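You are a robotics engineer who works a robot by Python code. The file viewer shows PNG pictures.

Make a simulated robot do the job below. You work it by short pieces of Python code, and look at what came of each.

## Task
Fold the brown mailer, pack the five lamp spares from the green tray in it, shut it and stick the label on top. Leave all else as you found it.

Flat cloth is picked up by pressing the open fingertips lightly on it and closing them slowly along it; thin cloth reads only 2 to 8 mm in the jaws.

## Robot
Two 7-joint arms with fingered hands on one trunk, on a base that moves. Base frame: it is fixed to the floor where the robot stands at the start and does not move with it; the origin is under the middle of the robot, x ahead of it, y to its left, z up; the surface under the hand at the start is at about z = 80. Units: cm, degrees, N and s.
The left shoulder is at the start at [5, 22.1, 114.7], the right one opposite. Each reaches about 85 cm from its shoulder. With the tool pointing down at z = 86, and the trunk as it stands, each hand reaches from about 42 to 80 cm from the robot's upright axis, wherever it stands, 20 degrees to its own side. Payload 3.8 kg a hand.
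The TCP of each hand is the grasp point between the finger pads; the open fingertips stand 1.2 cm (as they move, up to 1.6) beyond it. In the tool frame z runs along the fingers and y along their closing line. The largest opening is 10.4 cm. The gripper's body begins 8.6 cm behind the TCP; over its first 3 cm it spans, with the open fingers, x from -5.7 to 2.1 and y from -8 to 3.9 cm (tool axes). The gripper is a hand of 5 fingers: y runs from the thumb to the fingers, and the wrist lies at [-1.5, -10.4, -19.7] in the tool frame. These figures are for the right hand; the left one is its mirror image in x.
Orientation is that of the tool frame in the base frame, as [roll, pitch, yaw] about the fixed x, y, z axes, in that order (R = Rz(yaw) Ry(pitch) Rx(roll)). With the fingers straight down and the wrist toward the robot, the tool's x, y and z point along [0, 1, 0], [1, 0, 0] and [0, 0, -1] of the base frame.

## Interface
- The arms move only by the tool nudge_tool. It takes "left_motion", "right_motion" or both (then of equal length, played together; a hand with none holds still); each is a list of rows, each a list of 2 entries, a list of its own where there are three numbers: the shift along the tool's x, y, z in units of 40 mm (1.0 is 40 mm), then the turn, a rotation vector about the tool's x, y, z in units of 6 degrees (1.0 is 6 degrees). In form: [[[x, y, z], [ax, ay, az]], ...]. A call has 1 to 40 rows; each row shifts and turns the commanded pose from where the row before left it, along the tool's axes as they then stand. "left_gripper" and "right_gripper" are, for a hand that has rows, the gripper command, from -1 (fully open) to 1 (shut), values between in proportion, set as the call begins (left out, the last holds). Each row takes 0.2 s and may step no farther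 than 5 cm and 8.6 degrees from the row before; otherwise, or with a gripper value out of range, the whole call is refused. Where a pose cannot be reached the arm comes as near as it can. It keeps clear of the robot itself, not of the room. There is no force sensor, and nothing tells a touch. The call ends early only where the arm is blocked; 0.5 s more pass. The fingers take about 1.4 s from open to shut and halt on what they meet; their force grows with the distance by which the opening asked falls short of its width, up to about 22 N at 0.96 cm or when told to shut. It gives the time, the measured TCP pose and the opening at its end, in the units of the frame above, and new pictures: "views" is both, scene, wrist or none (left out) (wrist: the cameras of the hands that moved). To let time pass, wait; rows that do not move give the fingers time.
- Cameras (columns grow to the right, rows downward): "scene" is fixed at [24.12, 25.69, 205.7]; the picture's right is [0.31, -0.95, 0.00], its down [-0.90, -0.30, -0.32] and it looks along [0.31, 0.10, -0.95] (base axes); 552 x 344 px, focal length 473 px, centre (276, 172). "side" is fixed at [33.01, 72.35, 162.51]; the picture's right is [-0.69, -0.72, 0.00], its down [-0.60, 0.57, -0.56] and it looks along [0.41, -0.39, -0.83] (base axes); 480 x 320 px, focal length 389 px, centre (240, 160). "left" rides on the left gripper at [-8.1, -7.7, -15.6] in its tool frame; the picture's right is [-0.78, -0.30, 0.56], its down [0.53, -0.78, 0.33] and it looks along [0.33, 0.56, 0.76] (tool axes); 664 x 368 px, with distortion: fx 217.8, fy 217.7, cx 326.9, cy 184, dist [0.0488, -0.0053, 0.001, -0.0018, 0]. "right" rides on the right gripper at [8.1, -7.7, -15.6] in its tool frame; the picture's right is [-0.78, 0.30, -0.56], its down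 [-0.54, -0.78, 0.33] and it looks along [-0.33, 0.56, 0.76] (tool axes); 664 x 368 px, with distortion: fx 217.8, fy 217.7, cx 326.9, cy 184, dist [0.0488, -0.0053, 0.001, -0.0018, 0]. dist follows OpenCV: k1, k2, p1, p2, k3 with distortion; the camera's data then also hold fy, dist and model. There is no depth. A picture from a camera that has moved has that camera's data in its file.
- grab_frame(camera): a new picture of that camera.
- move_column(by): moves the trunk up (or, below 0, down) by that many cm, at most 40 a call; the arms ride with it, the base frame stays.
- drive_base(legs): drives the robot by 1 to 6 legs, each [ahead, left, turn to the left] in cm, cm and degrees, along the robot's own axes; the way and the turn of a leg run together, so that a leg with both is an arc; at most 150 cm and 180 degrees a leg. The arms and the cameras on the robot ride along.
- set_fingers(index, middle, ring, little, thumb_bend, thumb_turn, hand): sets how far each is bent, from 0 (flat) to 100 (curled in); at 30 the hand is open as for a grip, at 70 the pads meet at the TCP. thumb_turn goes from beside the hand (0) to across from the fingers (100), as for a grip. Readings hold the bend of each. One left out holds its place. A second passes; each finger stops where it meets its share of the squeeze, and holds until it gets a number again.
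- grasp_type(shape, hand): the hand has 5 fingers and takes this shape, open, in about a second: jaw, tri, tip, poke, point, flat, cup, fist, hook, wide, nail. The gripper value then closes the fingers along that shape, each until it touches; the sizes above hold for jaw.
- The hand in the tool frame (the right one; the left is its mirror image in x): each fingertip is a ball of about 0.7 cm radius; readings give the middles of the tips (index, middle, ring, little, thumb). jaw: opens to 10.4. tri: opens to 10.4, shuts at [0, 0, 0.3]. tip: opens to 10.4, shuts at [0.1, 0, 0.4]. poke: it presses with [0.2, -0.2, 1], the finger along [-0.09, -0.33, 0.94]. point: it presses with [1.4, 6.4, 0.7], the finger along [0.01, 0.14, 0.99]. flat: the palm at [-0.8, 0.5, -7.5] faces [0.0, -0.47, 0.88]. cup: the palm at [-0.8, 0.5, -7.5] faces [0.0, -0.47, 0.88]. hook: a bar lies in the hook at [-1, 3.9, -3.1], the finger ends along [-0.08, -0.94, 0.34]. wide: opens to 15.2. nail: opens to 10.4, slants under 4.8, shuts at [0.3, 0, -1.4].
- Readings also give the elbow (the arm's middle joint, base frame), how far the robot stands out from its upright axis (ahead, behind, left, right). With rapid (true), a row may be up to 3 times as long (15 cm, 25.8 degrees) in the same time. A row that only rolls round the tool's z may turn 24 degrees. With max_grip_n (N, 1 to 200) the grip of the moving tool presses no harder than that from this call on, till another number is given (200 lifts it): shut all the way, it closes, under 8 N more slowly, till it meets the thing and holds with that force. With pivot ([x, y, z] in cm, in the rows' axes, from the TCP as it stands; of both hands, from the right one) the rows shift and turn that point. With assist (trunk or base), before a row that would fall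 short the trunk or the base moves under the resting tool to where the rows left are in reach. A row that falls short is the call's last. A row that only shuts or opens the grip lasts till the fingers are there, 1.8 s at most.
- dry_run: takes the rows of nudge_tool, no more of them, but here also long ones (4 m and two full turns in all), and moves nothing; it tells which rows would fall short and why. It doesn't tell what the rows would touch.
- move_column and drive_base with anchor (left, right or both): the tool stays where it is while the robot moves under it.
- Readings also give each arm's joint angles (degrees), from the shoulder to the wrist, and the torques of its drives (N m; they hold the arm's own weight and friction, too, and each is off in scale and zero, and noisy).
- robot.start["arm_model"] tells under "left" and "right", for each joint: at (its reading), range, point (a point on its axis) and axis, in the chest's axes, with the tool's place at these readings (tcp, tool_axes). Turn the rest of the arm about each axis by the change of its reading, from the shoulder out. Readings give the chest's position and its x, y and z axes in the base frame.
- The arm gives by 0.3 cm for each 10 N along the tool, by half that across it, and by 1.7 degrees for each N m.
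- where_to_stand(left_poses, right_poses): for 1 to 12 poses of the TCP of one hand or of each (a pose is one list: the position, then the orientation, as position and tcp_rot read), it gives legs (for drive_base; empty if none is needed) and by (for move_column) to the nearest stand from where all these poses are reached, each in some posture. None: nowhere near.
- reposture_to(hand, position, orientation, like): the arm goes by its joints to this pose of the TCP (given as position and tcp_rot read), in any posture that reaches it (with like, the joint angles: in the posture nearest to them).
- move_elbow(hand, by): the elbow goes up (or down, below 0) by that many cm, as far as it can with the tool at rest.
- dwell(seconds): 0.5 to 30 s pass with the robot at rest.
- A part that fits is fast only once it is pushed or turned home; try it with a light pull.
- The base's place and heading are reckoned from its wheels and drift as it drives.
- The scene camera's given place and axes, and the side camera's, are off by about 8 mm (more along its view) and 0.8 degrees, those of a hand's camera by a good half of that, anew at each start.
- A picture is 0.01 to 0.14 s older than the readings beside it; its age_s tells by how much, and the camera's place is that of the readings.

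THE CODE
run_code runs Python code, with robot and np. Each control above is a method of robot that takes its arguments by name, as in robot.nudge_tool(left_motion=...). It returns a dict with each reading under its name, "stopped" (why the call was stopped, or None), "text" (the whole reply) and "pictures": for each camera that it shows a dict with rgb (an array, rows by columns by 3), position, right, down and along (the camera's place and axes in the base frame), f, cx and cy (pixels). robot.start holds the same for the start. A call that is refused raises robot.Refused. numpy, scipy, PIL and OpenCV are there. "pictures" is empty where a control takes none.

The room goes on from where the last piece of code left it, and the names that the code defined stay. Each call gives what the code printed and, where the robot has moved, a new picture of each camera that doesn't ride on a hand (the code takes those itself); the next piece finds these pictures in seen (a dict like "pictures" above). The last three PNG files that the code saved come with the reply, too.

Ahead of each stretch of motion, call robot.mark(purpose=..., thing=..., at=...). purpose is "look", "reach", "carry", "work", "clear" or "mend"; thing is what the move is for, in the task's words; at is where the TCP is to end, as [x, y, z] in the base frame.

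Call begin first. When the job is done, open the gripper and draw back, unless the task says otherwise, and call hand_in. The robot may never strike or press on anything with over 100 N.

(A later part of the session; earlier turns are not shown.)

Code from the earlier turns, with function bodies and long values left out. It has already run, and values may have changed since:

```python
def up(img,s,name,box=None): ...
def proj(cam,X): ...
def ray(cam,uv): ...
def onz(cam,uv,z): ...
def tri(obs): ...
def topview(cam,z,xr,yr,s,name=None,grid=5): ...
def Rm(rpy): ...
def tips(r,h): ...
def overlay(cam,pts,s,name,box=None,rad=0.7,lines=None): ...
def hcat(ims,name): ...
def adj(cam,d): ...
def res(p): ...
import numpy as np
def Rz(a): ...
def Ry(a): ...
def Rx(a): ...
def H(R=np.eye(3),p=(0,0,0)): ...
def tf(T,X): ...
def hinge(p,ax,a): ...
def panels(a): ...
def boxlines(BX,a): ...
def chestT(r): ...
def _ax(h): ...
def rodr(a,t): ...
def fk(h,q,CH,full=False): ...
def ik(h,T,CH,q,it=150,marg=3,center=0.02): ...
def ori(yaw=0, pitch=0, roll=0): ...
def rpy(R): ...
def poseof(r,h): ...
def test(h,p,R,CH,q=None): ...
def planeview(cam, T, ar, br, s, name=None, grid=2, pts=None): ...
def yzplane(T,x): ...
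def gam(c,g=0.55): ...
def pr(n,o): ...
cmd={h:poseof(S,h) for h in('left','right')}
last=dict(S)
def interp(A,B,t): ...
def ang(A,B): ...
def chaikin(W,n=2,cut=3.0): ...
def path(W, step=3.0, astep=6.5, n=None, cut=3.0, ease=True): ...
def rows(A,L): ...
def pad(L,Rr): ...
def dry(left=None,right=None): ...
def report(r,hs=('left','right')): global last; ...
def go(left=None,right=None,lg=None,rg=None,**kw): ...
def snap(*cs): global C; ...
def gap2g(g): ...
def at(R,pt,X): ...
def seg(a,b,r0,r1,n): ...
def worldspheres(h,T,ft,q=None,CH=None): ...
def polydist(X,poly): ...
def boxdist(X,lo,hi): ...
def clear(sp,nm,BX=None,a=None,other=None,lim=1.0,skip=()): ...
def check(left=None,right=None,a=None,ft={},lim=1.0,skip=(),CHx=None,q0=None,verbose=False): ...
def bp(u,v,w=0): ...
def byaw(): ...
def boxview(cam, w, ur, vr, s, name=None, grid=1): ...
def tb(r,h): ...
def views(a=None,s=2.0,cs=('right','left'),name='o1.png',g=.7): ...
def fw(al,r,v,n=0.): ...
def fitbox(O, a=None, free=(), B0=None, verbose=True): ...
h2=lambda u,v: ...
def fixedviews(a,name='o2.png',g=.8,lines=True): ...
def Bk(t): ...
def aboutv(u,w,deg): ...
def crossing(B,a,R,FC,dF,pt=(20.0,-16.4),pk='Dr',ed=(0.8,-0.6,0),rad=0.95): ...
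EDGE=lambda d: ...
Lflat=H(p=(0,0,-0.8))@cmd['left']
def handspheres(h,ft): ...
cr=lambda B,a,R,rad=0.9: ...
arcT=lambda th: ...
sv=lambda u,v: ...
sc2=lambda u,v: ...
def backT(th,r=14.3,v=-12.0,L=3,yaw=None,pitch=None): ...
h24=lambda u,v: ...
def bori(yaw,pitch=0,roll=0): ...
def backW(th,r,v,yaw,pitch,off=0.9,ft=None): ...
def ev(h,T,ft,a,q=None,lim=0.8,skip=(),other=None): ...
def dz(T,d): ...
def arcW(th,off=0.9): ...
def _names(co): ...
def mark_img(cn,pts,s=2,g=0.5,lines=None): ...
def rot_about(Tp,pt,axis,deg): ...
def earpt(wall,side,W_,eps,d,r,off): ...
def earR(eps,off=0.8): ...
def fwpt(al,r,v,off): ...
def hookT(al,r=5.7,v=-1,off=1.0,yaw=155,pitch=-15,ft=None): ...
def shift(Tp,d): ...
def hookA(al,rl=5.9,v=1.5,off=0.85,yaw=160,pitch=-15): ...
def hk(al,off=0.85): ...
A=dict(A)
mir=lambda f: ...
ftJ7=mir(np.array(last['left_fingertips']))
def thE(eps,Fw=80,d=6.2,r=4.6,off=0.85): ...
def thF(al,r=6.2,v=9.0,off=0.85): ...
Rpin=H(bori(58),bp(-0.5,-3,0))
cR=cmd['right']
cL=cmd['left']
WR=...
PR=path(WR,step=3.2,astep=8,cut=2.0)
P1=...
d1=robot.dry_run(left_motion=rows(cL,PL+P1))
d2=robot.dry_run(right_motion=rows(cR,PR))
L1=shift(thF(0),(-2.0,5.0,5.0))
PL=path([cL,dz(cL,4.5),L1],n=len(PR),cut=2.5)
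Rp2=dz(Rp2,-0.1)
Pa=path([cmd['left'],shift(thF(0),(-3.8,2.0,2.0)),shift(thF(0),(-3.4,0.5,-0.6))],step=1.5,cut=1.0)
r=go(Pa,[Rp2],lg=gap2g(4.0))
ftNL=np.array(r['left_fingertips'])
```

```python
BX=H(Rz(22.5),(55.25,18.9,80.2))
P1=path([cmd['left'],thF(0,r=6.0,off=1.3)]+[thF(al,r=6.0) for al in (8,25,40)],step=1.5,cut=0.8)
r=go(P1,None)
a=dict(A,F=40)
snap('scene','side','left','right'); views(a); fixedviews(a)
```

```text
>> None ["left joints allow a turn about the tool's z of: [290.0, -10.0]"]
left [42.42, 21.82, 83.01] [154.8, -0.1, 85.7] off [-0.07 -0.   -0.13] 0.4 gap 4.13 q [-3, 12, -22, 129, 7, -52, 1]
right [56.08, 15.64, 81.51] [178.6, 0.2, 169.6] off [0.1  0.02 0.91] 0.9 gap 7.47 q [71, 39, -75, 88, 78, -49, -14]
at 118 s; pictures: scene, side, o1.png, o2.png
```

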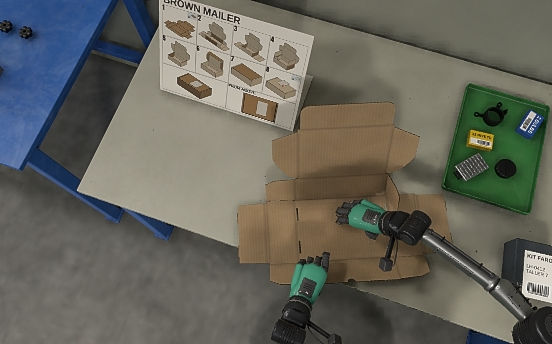

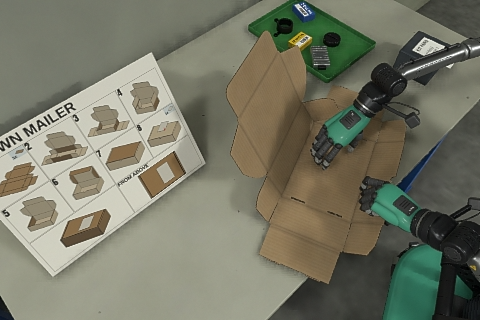

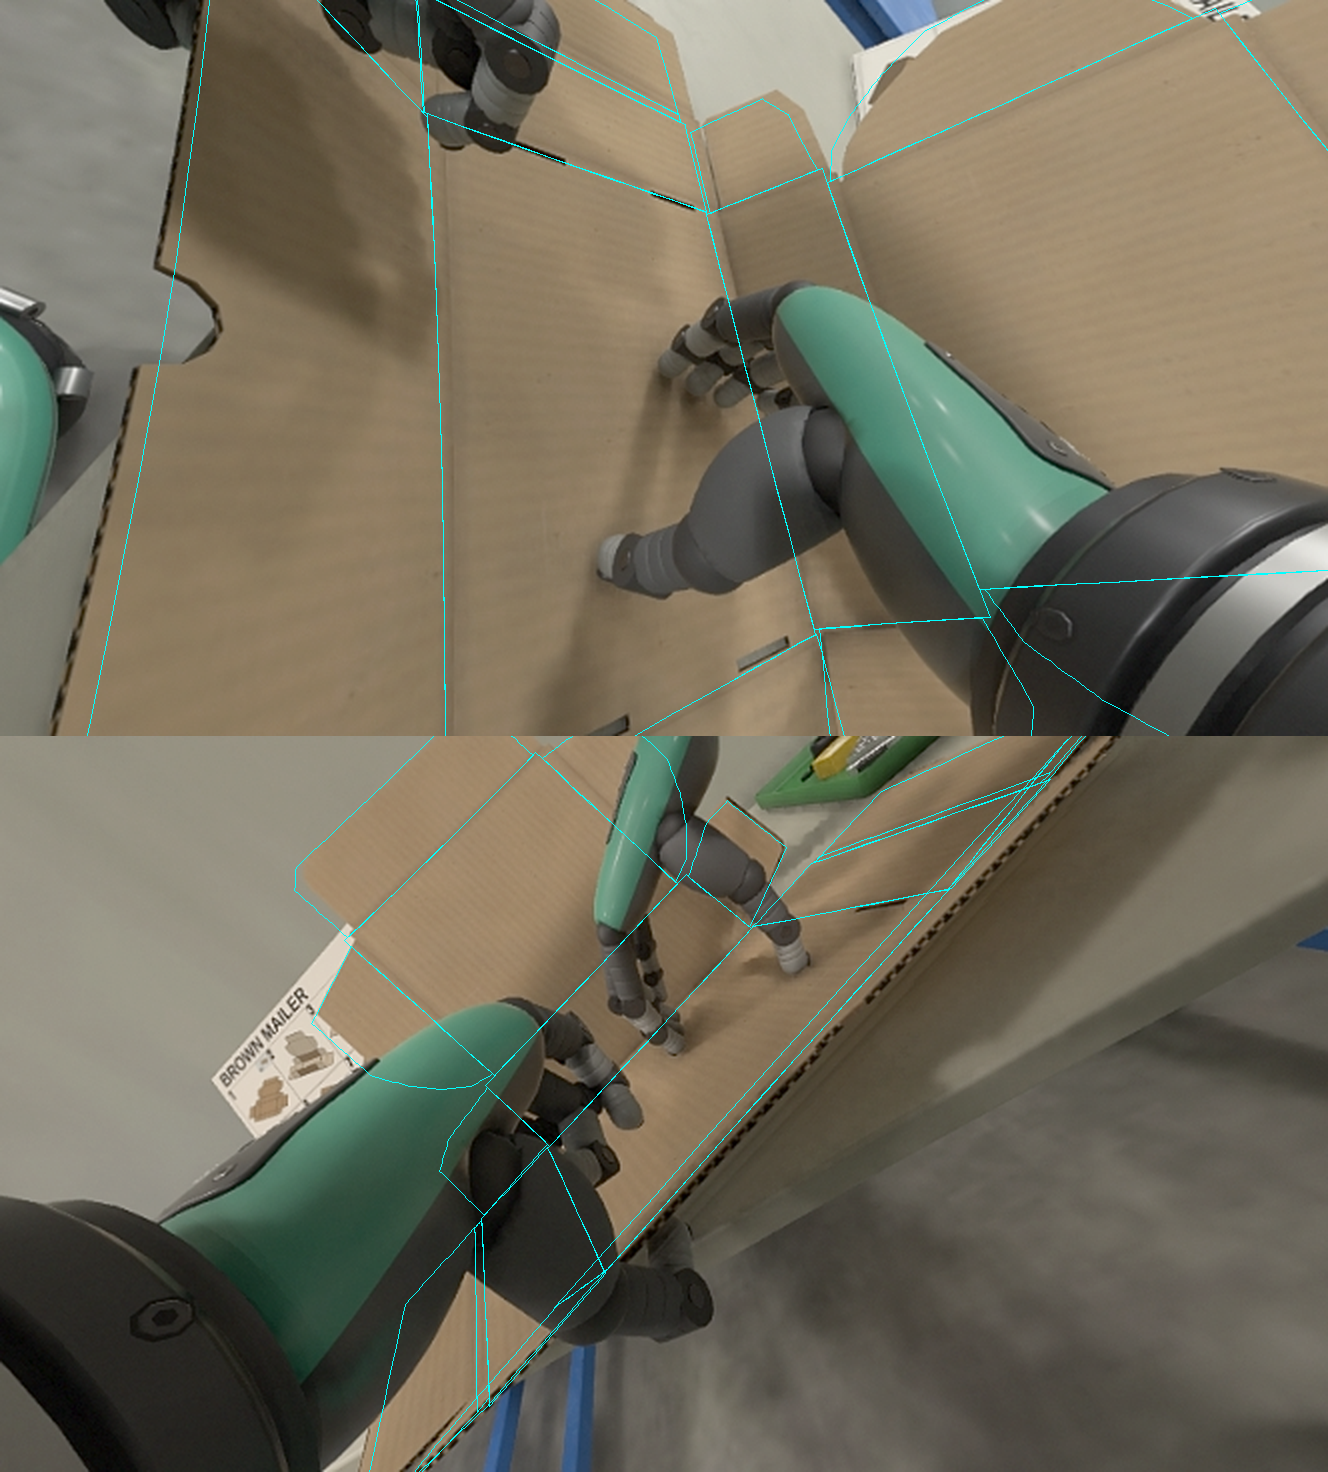

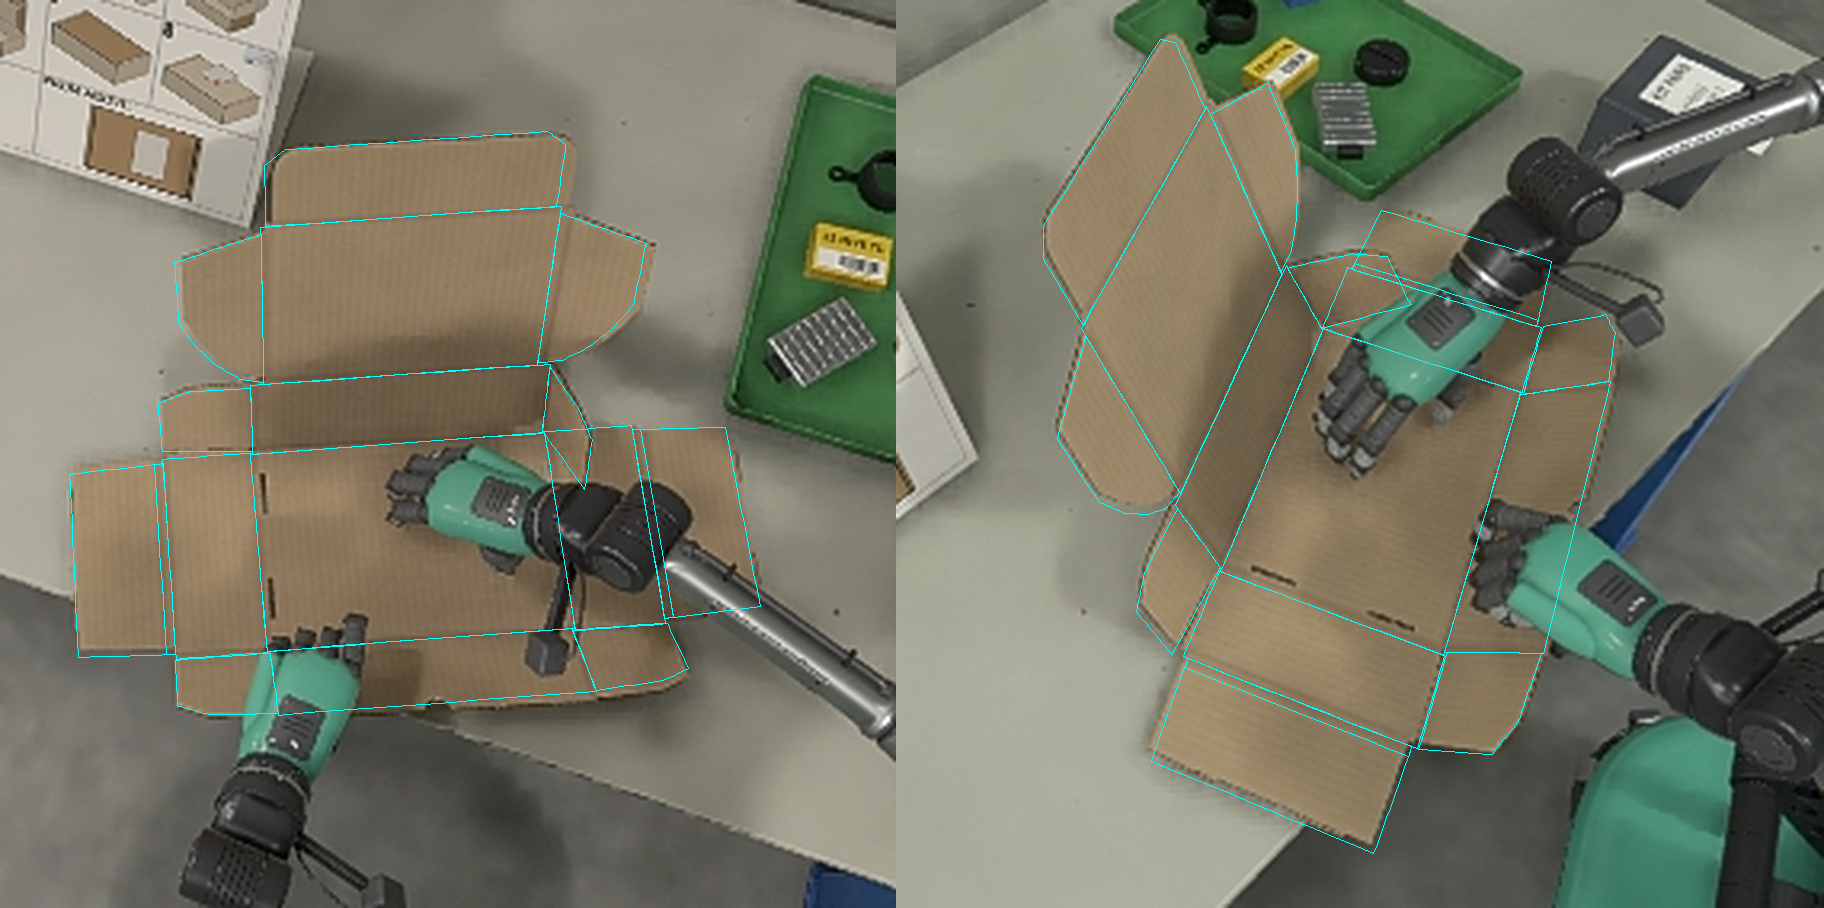

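```python
def thF2(al,off=0.85): return thF(al,r=6.2,v=np.interp(al,[40,75],[9,5.2]),off=off)
oth=worldspheres('right',poseof(last,'right'),np.array(last['right_fingertips']),np.array(last['right_joint angles']),chestT(last))
q=np.array(last['left_joint angles'])
for al in (60,90,105,115): q=ev('left',thF2(al),ftNL,dict(A,F=al-5),q,lim=2.0,other=oth)
Rp3=at(bori(58,0.3),np.array([0,0,1.0]),tf(cmd['right'],np.array([[0,0,1.0]]))[0]); Rp3=dz(Rp3,-0.2)
P1=path([cmd['left']]+[thF2(al) for al in (55,70,85,100,114)],step=1.4,cut=0.8)
r=go(P1,[Rp3])
snap('scene','side','left','right'); fixedviews(dict(A,F=110),name='o3.png')
```

```text
e0.0 [4, 7, -25, 127, 2, -61, 3] F/thumb_tip -0.5; F/thumb -0.0
  e0.0 [13, 2, -26, 120, 0, -70, 5] F/thumb_tip -0.5; F/thumb 0.3; other/index 1.4; F/little 1.9
  e0.0 [17, 1, -25, 116, 0, -72, 6] F/thumb_tip -0.5; other/index 0.3; F/thumb 0.4; F/little 1.8; F/ring 1.8; other/index_tip 1.9
  e0.0 [19, 1, -25, 113, 1, -72, 6] F/thumb_tip -0.5; other/index 0.0; F/thumb 0.5; other/index_tip 1.1; F/ring 1.7; F/little 1.8
>> None ["left joints allow a turn about the tool's z of: [210.0, -60.0]", "right joints allow a turn about the tool's z of: [90.0, -80.0]"]
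left [50.12, 20.98, 85.58] [165.7, -0.1, 90.5] off [-0.08 -0.26  0.25] 0.3 gap 4.13 q [27, 14, -35, 114, 6, -72, 21]
right [56.16, 15.7, 81.39] [179.4, 0.5, 169.7] off [0.17 0.06 0.99] 1.0 gap 7.48 q [71, 39, -75, 88, 78, -49, -14]
at 120 s; pictures: scene, side, o3.png
```

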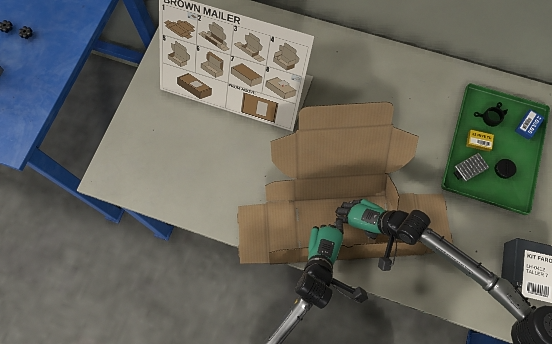

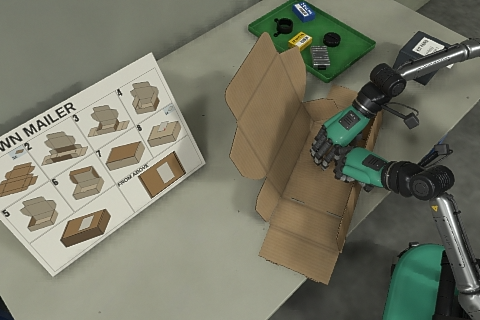

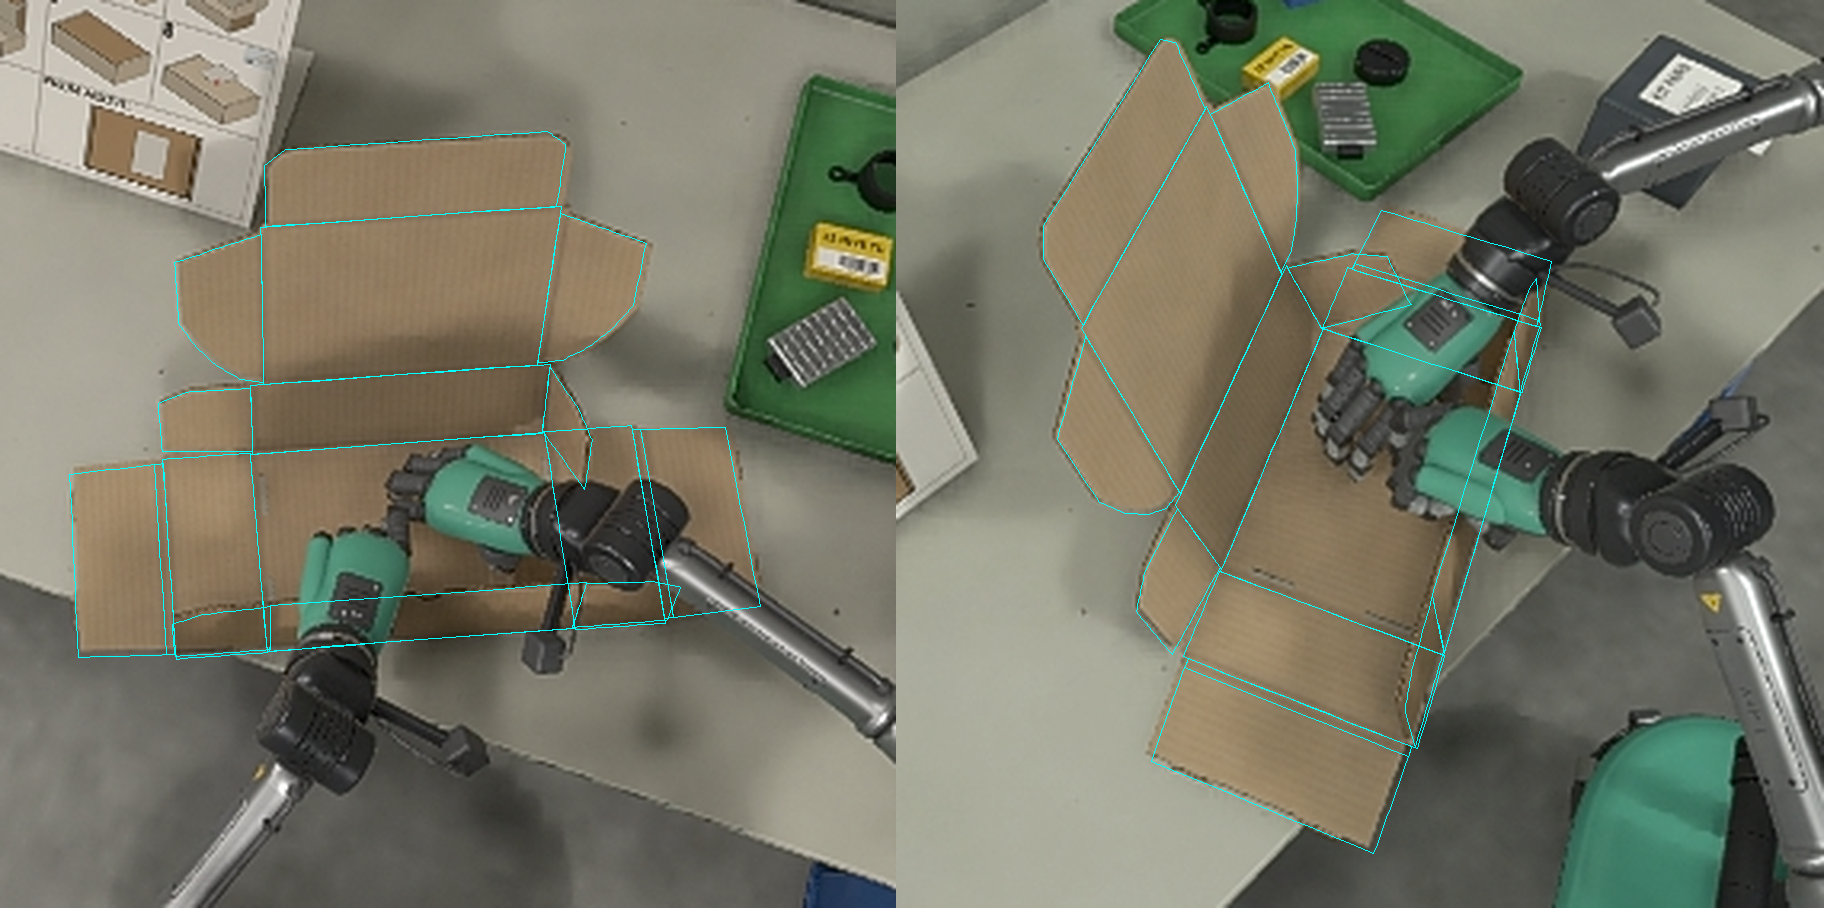

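```python
def thF3(al,v,off=0.85): return thF(al,r=6.0,v=v,off=off)
P2=path([cmd['left'],thF3(104,6.5),thF3(92,8),thF3(80,9.5),thF3(70,11),thF3(60,12.5),thF3(55,14.5)],step=1.3,cut=0.8)
print(len(P2))
r=go(P2,None)
A.update(F=72)
snap('scene','side','left','right'); fixedviews(A); views(A)
```

```text
11
>> None ["left joints allow a turn about the tool's z of: [270.0, -60.0]"]
left [41.07, 27.24, 84.16] [157.5, -0.3, 86.9] off [-0.23 -0.11 -0.07] 0.5 gap 4.03 q [4, 34, -22, 131, 15, -52, 18]
right [56.15, 15.7, 81.37] [179.5, 0.5, 169.7] off [0.16 0.06 0.97] 1.0 gap 7.38 q [71, 39, -75, 88, 78, -50, -14]
at 123 s; pictures: scene, side, o2.png, o1.png
```

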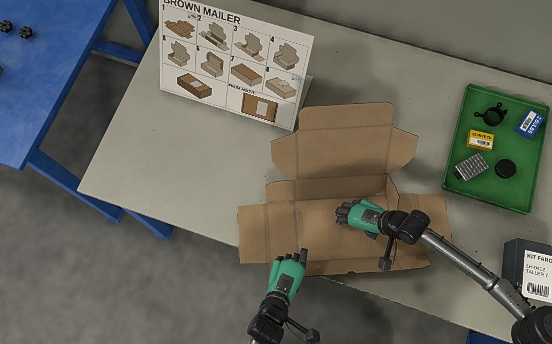

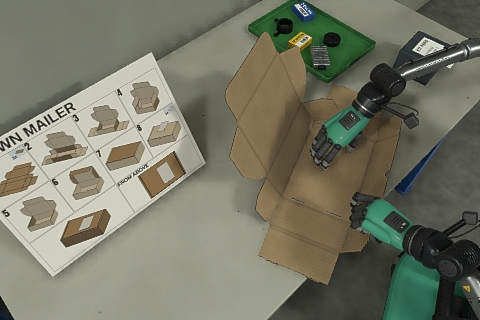

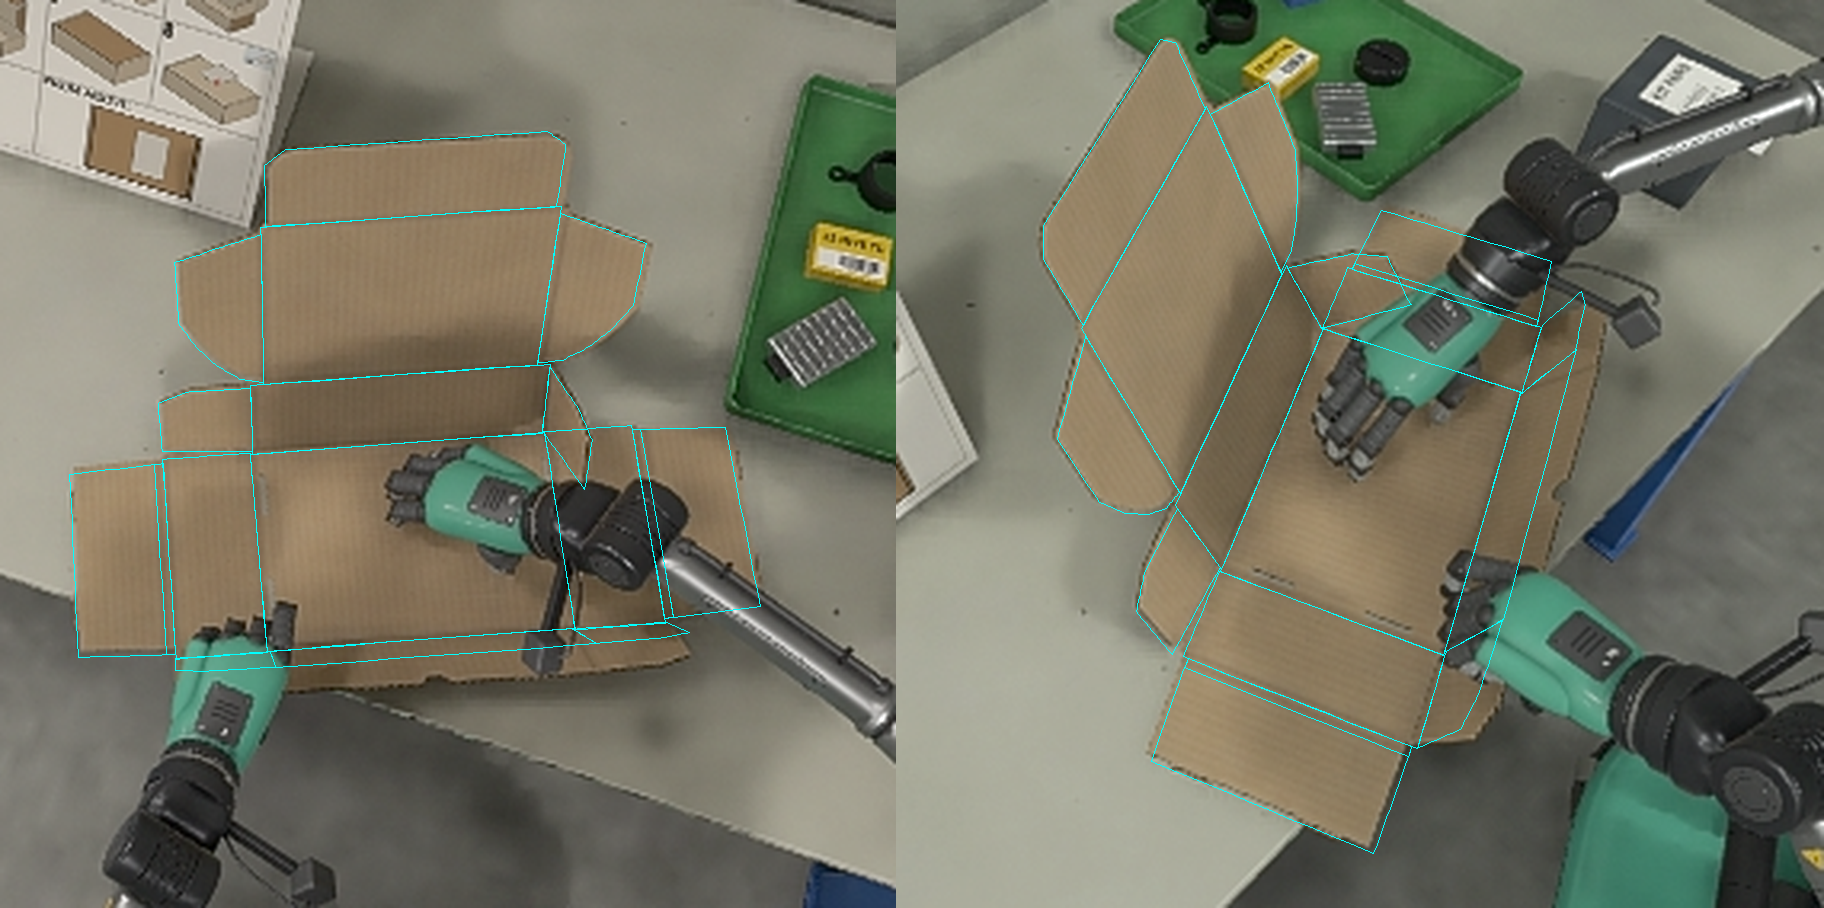

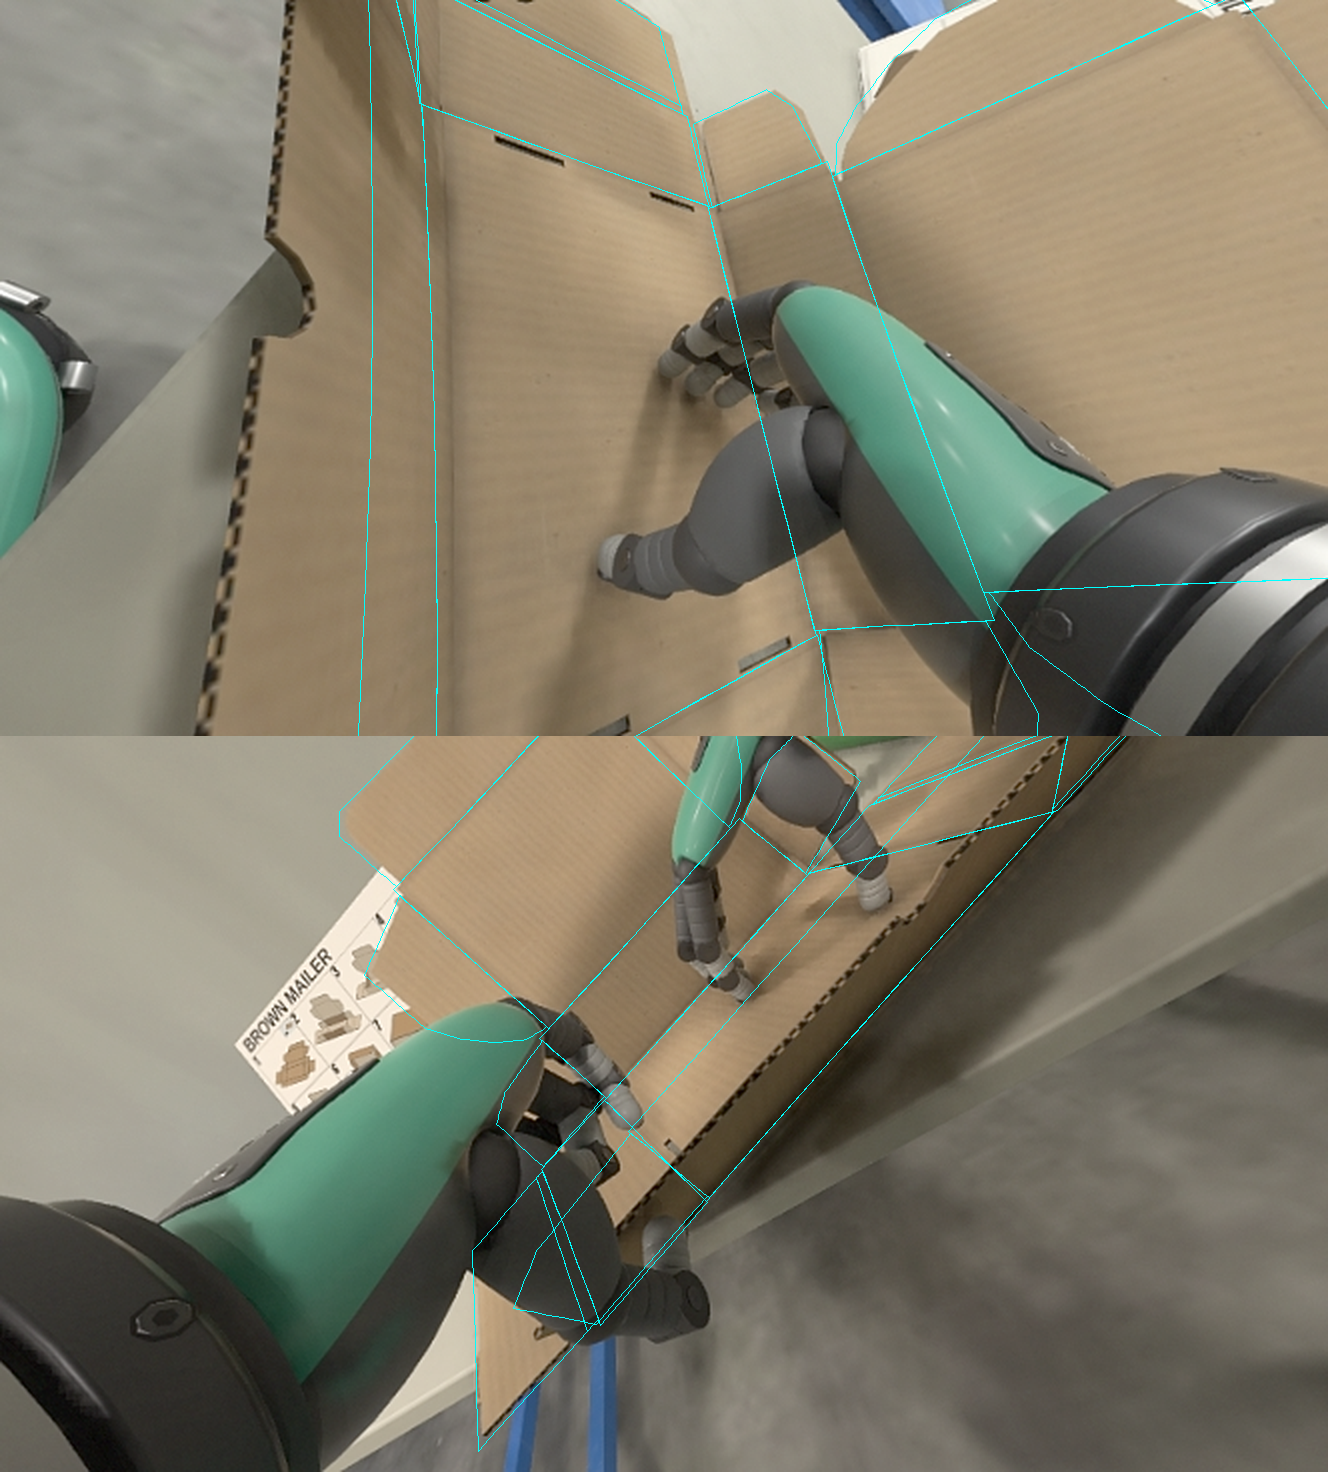

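```python
A.update(F=53)
BX=H(Rz(22.6),(55.33,18.88,80.2))
ftO=np.array([[0.6,5.9,0.3],[-1.1,5.9,0.4],[-2.8,6,0],[-4.3,5.7,-1.9],[0,-6,0.2]])
ftX=ftO.copy(); ftX[0]=[0.6,0.75,0.4]; ftX[4]=[0,-0.8,0.3]
PP=np.array([0.3,0,0.35])
def fixT(Bw,eps,yaw,pitch,d=6.7,r=1.8): return at(bori(yaw,pitch),PP,bp(*earpt('B','r',Bw,eps,d,r,0)))
q=np.array(last['right_joint angles'])
G0=fixT(56.5,77.6,88,-8)
for Tq,ft_,a in ((dz(G0,6),ftO,A),(G0,ftO,A),(fixT(72,84,89,-11),ftX,dict(A,B=72,Br=84)),(fixT(86,88,90,-14),ftX,dict(A,B=86,Br=88,F=150))):
    print(np.round(tf(np.linalg.inv(BX),tf(Tq,ft_)),1).tolist()); q=ev('right',Tq,ft_,a,q,lim=1.5)
cR=cmd['right']
W=[cR,dz(cR,3.5),shift(H(bori(75,-3),bp(1.5,-7,0)),(0,0,10.5)),dz(G0,5.5),dz(G0,2.0),G0]
PR=path(W,step=2.8,cut=1.5); print(len(PR)); check(None,PR,A,ft={'right':ftO},lim=1.5,skip=('table','base'))
```

```text
[[3.9, -8.1, 10.3], [5.6, -8.2, 10.2], [7.3, -8.1, 10.6], [8.8, -8.2, 12.5], [4.1, -19.9, 12.1]]
  e0.0 [86, 31, -70, 57, 101, -83, -66] 
[[3.9, -8.1, 4.3], [5.6, -8.2, 4.2], [7.3, -8.1, 4.6], [8.8, -8.2, 6.5], [4.1, -19.9, 6.1]]
  e0.0 [81, 30, -71, 54, 100, -78, -70] 
[[2.4, -12.5, 3.6], [4.2, -7.5, 2.6], [5.9, -7.3, 3.0], [7.4, -7.3, 4.9], [3.0, -14.0, 4.0]]
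  e0.0 [80, 31, -73, 59, 97, -77, -67] Br/index_tip -0.0; Br/thumb_tip 0.0; Br/thumb 0.3; Br/index 0.7
[[1.6, -12.1, 2.0], [3.3, -7.1, 0.8], [5.0, -6.9, 1.2], [6.5, -6.7, 3.1], [2.2, -13.5, 2.5]]
  e0.0 [80, 31, -75, 61, 94, -76, -65] Dr/wrist -1.1; Dr/flange -0.2; Br/index_tip -0.1; Dr/palm -0.0; Br/thumb_tip -0.0; base/middle_tip 0.0; table/middle_tip 0.1; Br/thumb 0.3; base/ring_tip 0.4; table/ring_tip 0.5; Br/index 0.7; L/little 0.8; L/palm 0.8; base/middle 1.1; B/little 1.1; table/middle 1.1; base/index_tip 1.3; base/ring 1.3; table/index_tip 1.3; Or/index_tip 1.4; B/little_tip 1.4; table/ring 1.4
11
rows 11 ik err {'left': np.float64(0.0), 'right': np.float64(0.0)} end q {'left': [5, 35, -22, 131, 16, -51, 18], 'right': [80, 30, -70, 54, 98, -79, -70]}
  l Fl/thumb_tip -0.08@10; l Fl/thumb 0.34@10; l F/thumb_tip 1.31@0
at 123 s; pictures: none, as the robot has not moved
```

```python
robot.mark(purpose='reach',thing='brown mailer: back right ear',at=np.round(G0[:3,3],1).tolist())
r=go(None,PR,rg=-1)
print(np.round(tb(r,'right'),1).tolist(),r['right_fingertips'],r['right_bend'])
snap('scene','side','left','right'); fixedviews(A); views(A)
```

```text
>> None ["right joints allow a turn about the tool's z of: [200.0, -30.0]"]
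left [41.27, 27.44, 84.11] [157.6, -0.2, 87.0] off [-0.03  0.09 -0.12] 0.6 gap 4.03 q [4, 34, -22, 131, 15, -52, 18]
right [64.4, 7.53, 85.71] [-172.1, 0.3, -159.8] off [-0.25 -0.12  0.05] 0.5 gap 10.14 q [80, 32, -70, 58, 98, -78, -68]
[[3.6, -8.3, 4.4], [5.4, -8.2, 4.3], [7.0, -8.2, 4.7], [8.5, -8.2, 6.6], [3.8, -19.9, 6.1]] [[0.64, 5.76, 0.32], [-1.13, 5.88, 0.43], [-2.7, 5.93, 0.05], [-4.27, 5.78, -1.92], [-0.01, -5.99, 0.24]] [31.0, 30.0, 30.0, 31.0, 30.0, 97.0]
at 126 s; pictures: scene, side, o2.png, o1.png
```

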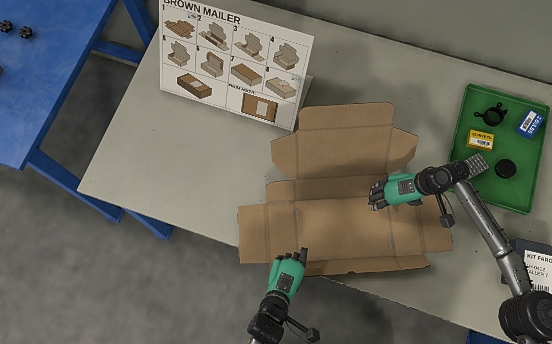

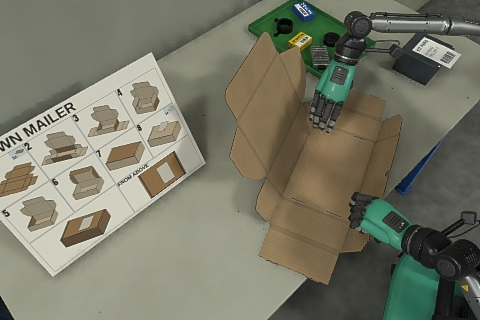

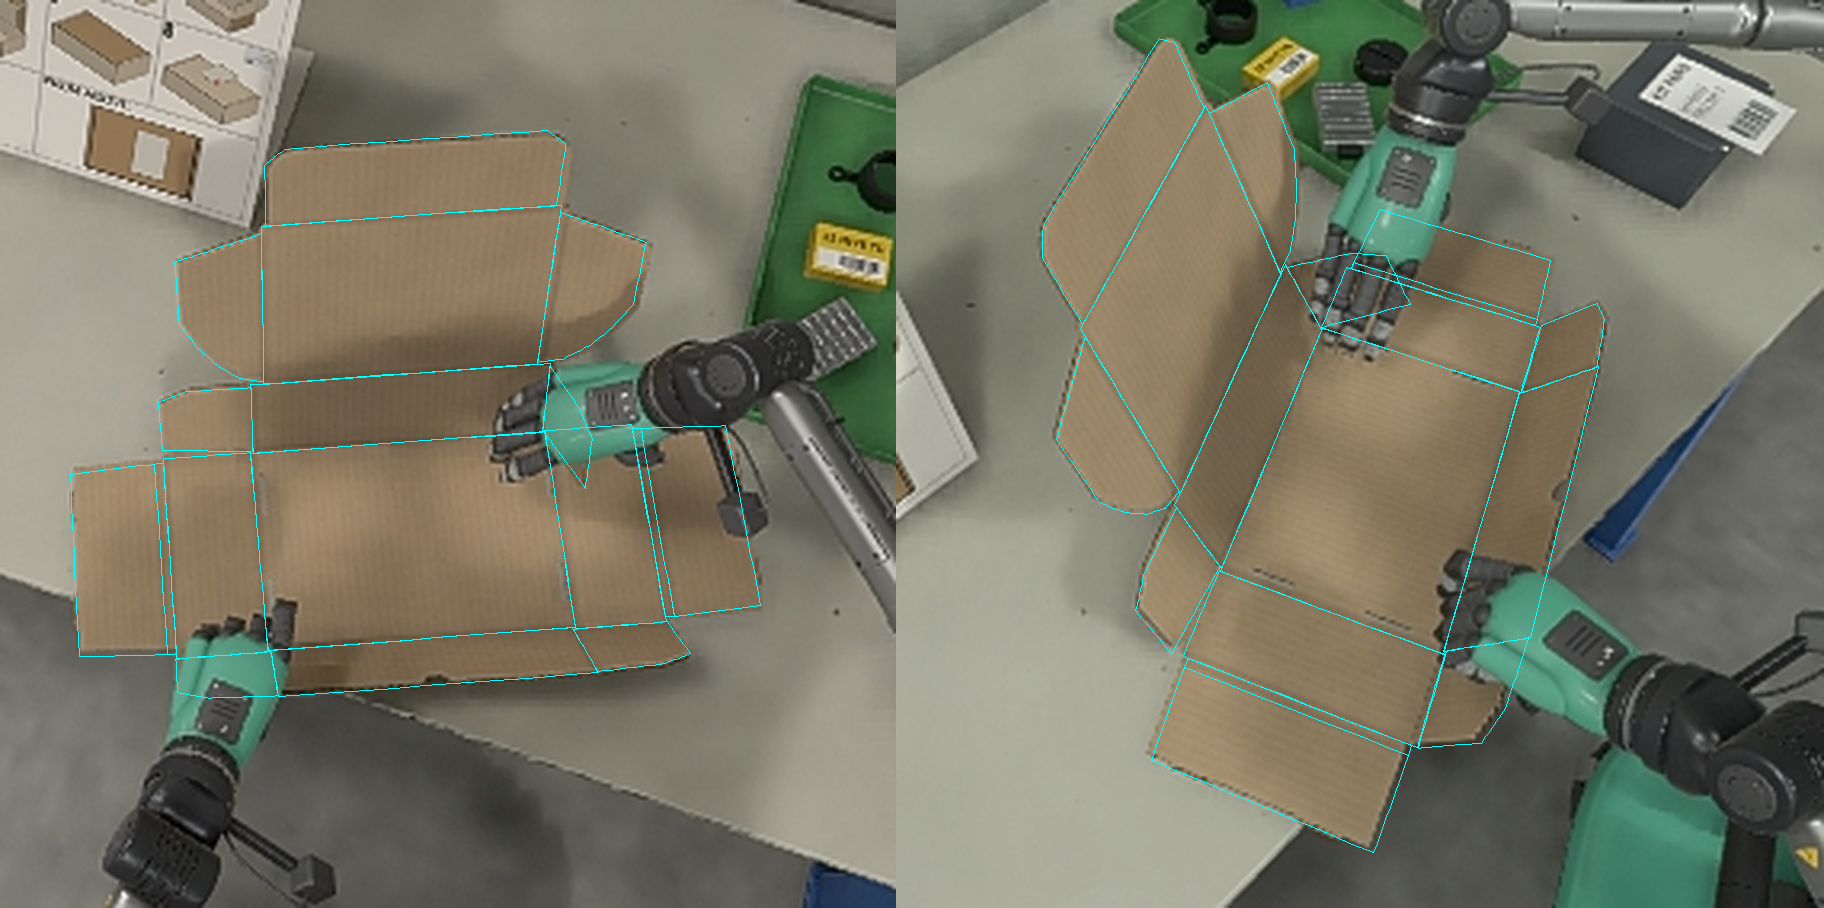

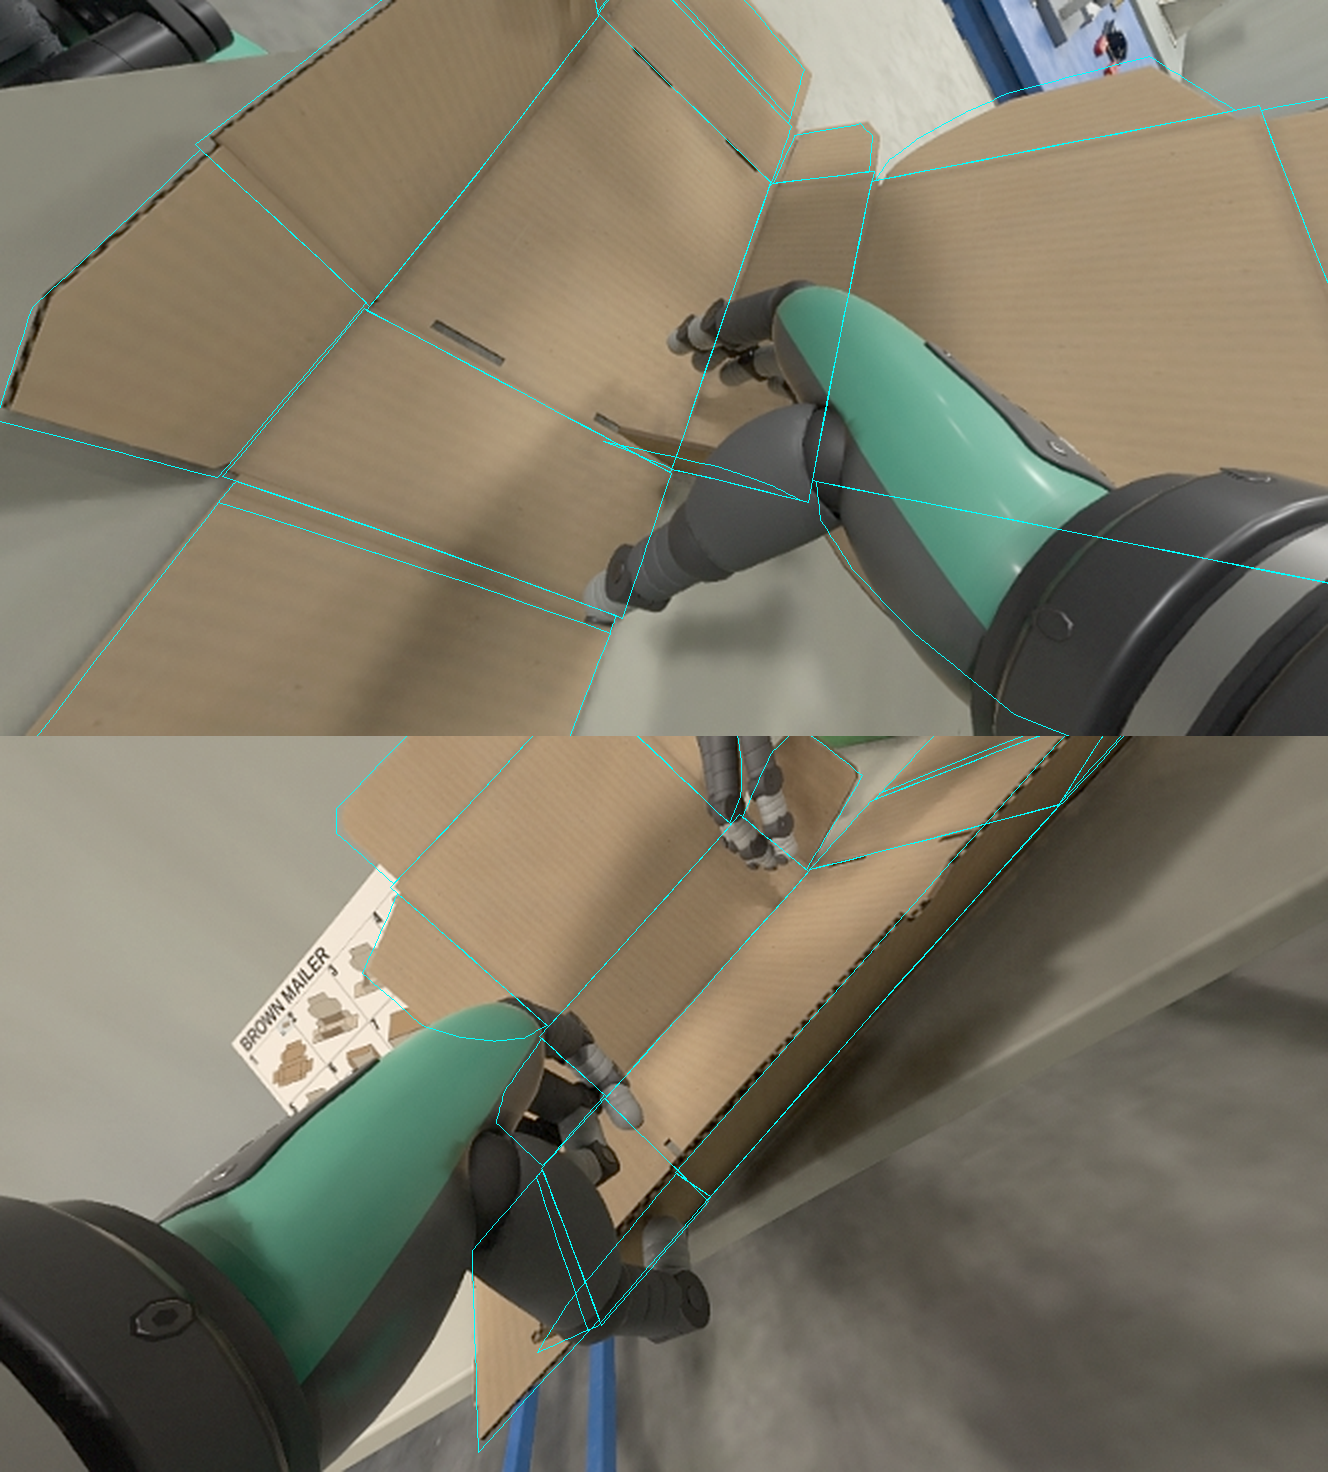

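```python
r=go(None,[shift(cmd['right'],(0.6,0.1,-0.15))])
r=robot.set_fingers(index=82,thumb_bend=82,hand='right'); report(r)
print(np.round(tb(r,'right'),1).tolist(),r['right_fingertips'],r['right_bend'])
snap('scene','side','left','right'); views(A)
```

```text
>> None ["right joints allow a turn about the tool's z of: [200.0, -20.0]"]
left [41.28, 27.46, 84.09] [157.6, -0.2, 87.0] off [-0.02  0.11 -0.14] 0.6 gap 4.03 q [4, 34, -22, 131, 15, -52, 18]
right [64.82, 7.79, 85.51] [-172.2, 0.1, -159.9] off [-0.35 -0.18  0.  ] 0.5 gap 10.14 q [80, 30, -69, 55, 98, -79, -69]
left [41.27, 27.44, 84.1] [157.6, -0.2, 87.0] off [-0.03  0.09 -0.13] 0.6 gap 4.03 q [4, 34, -22, 131, 15, -52, 18]
right [64.83, 7.78, 85.52] [-172.2, 0.2, -159.9] off [-0.34 -0.19  0.01] 0.6 gap 0.28 q [80, 30, -69, 55, 98, -79, -69]
[[3.8, -11.6, 4.4], [5.9, -8.2, 4.1], [7.5, -8.2, 4.5], [9.0, -8.1, 6.4], [3.6, -13.1, 5.6]] [[0.82, 2.32, 0.6], [-1.13, 5.88, 0.43], [-2.7, 5.93, 0.05], [-4.27, 5.78, -1.92], [0.93, 0.73, -0.41]] [56.0, 30.0, 30.0, 31.0, 80.0, 98.0]
at 129 s; pictures: scene, side, o1.png
```

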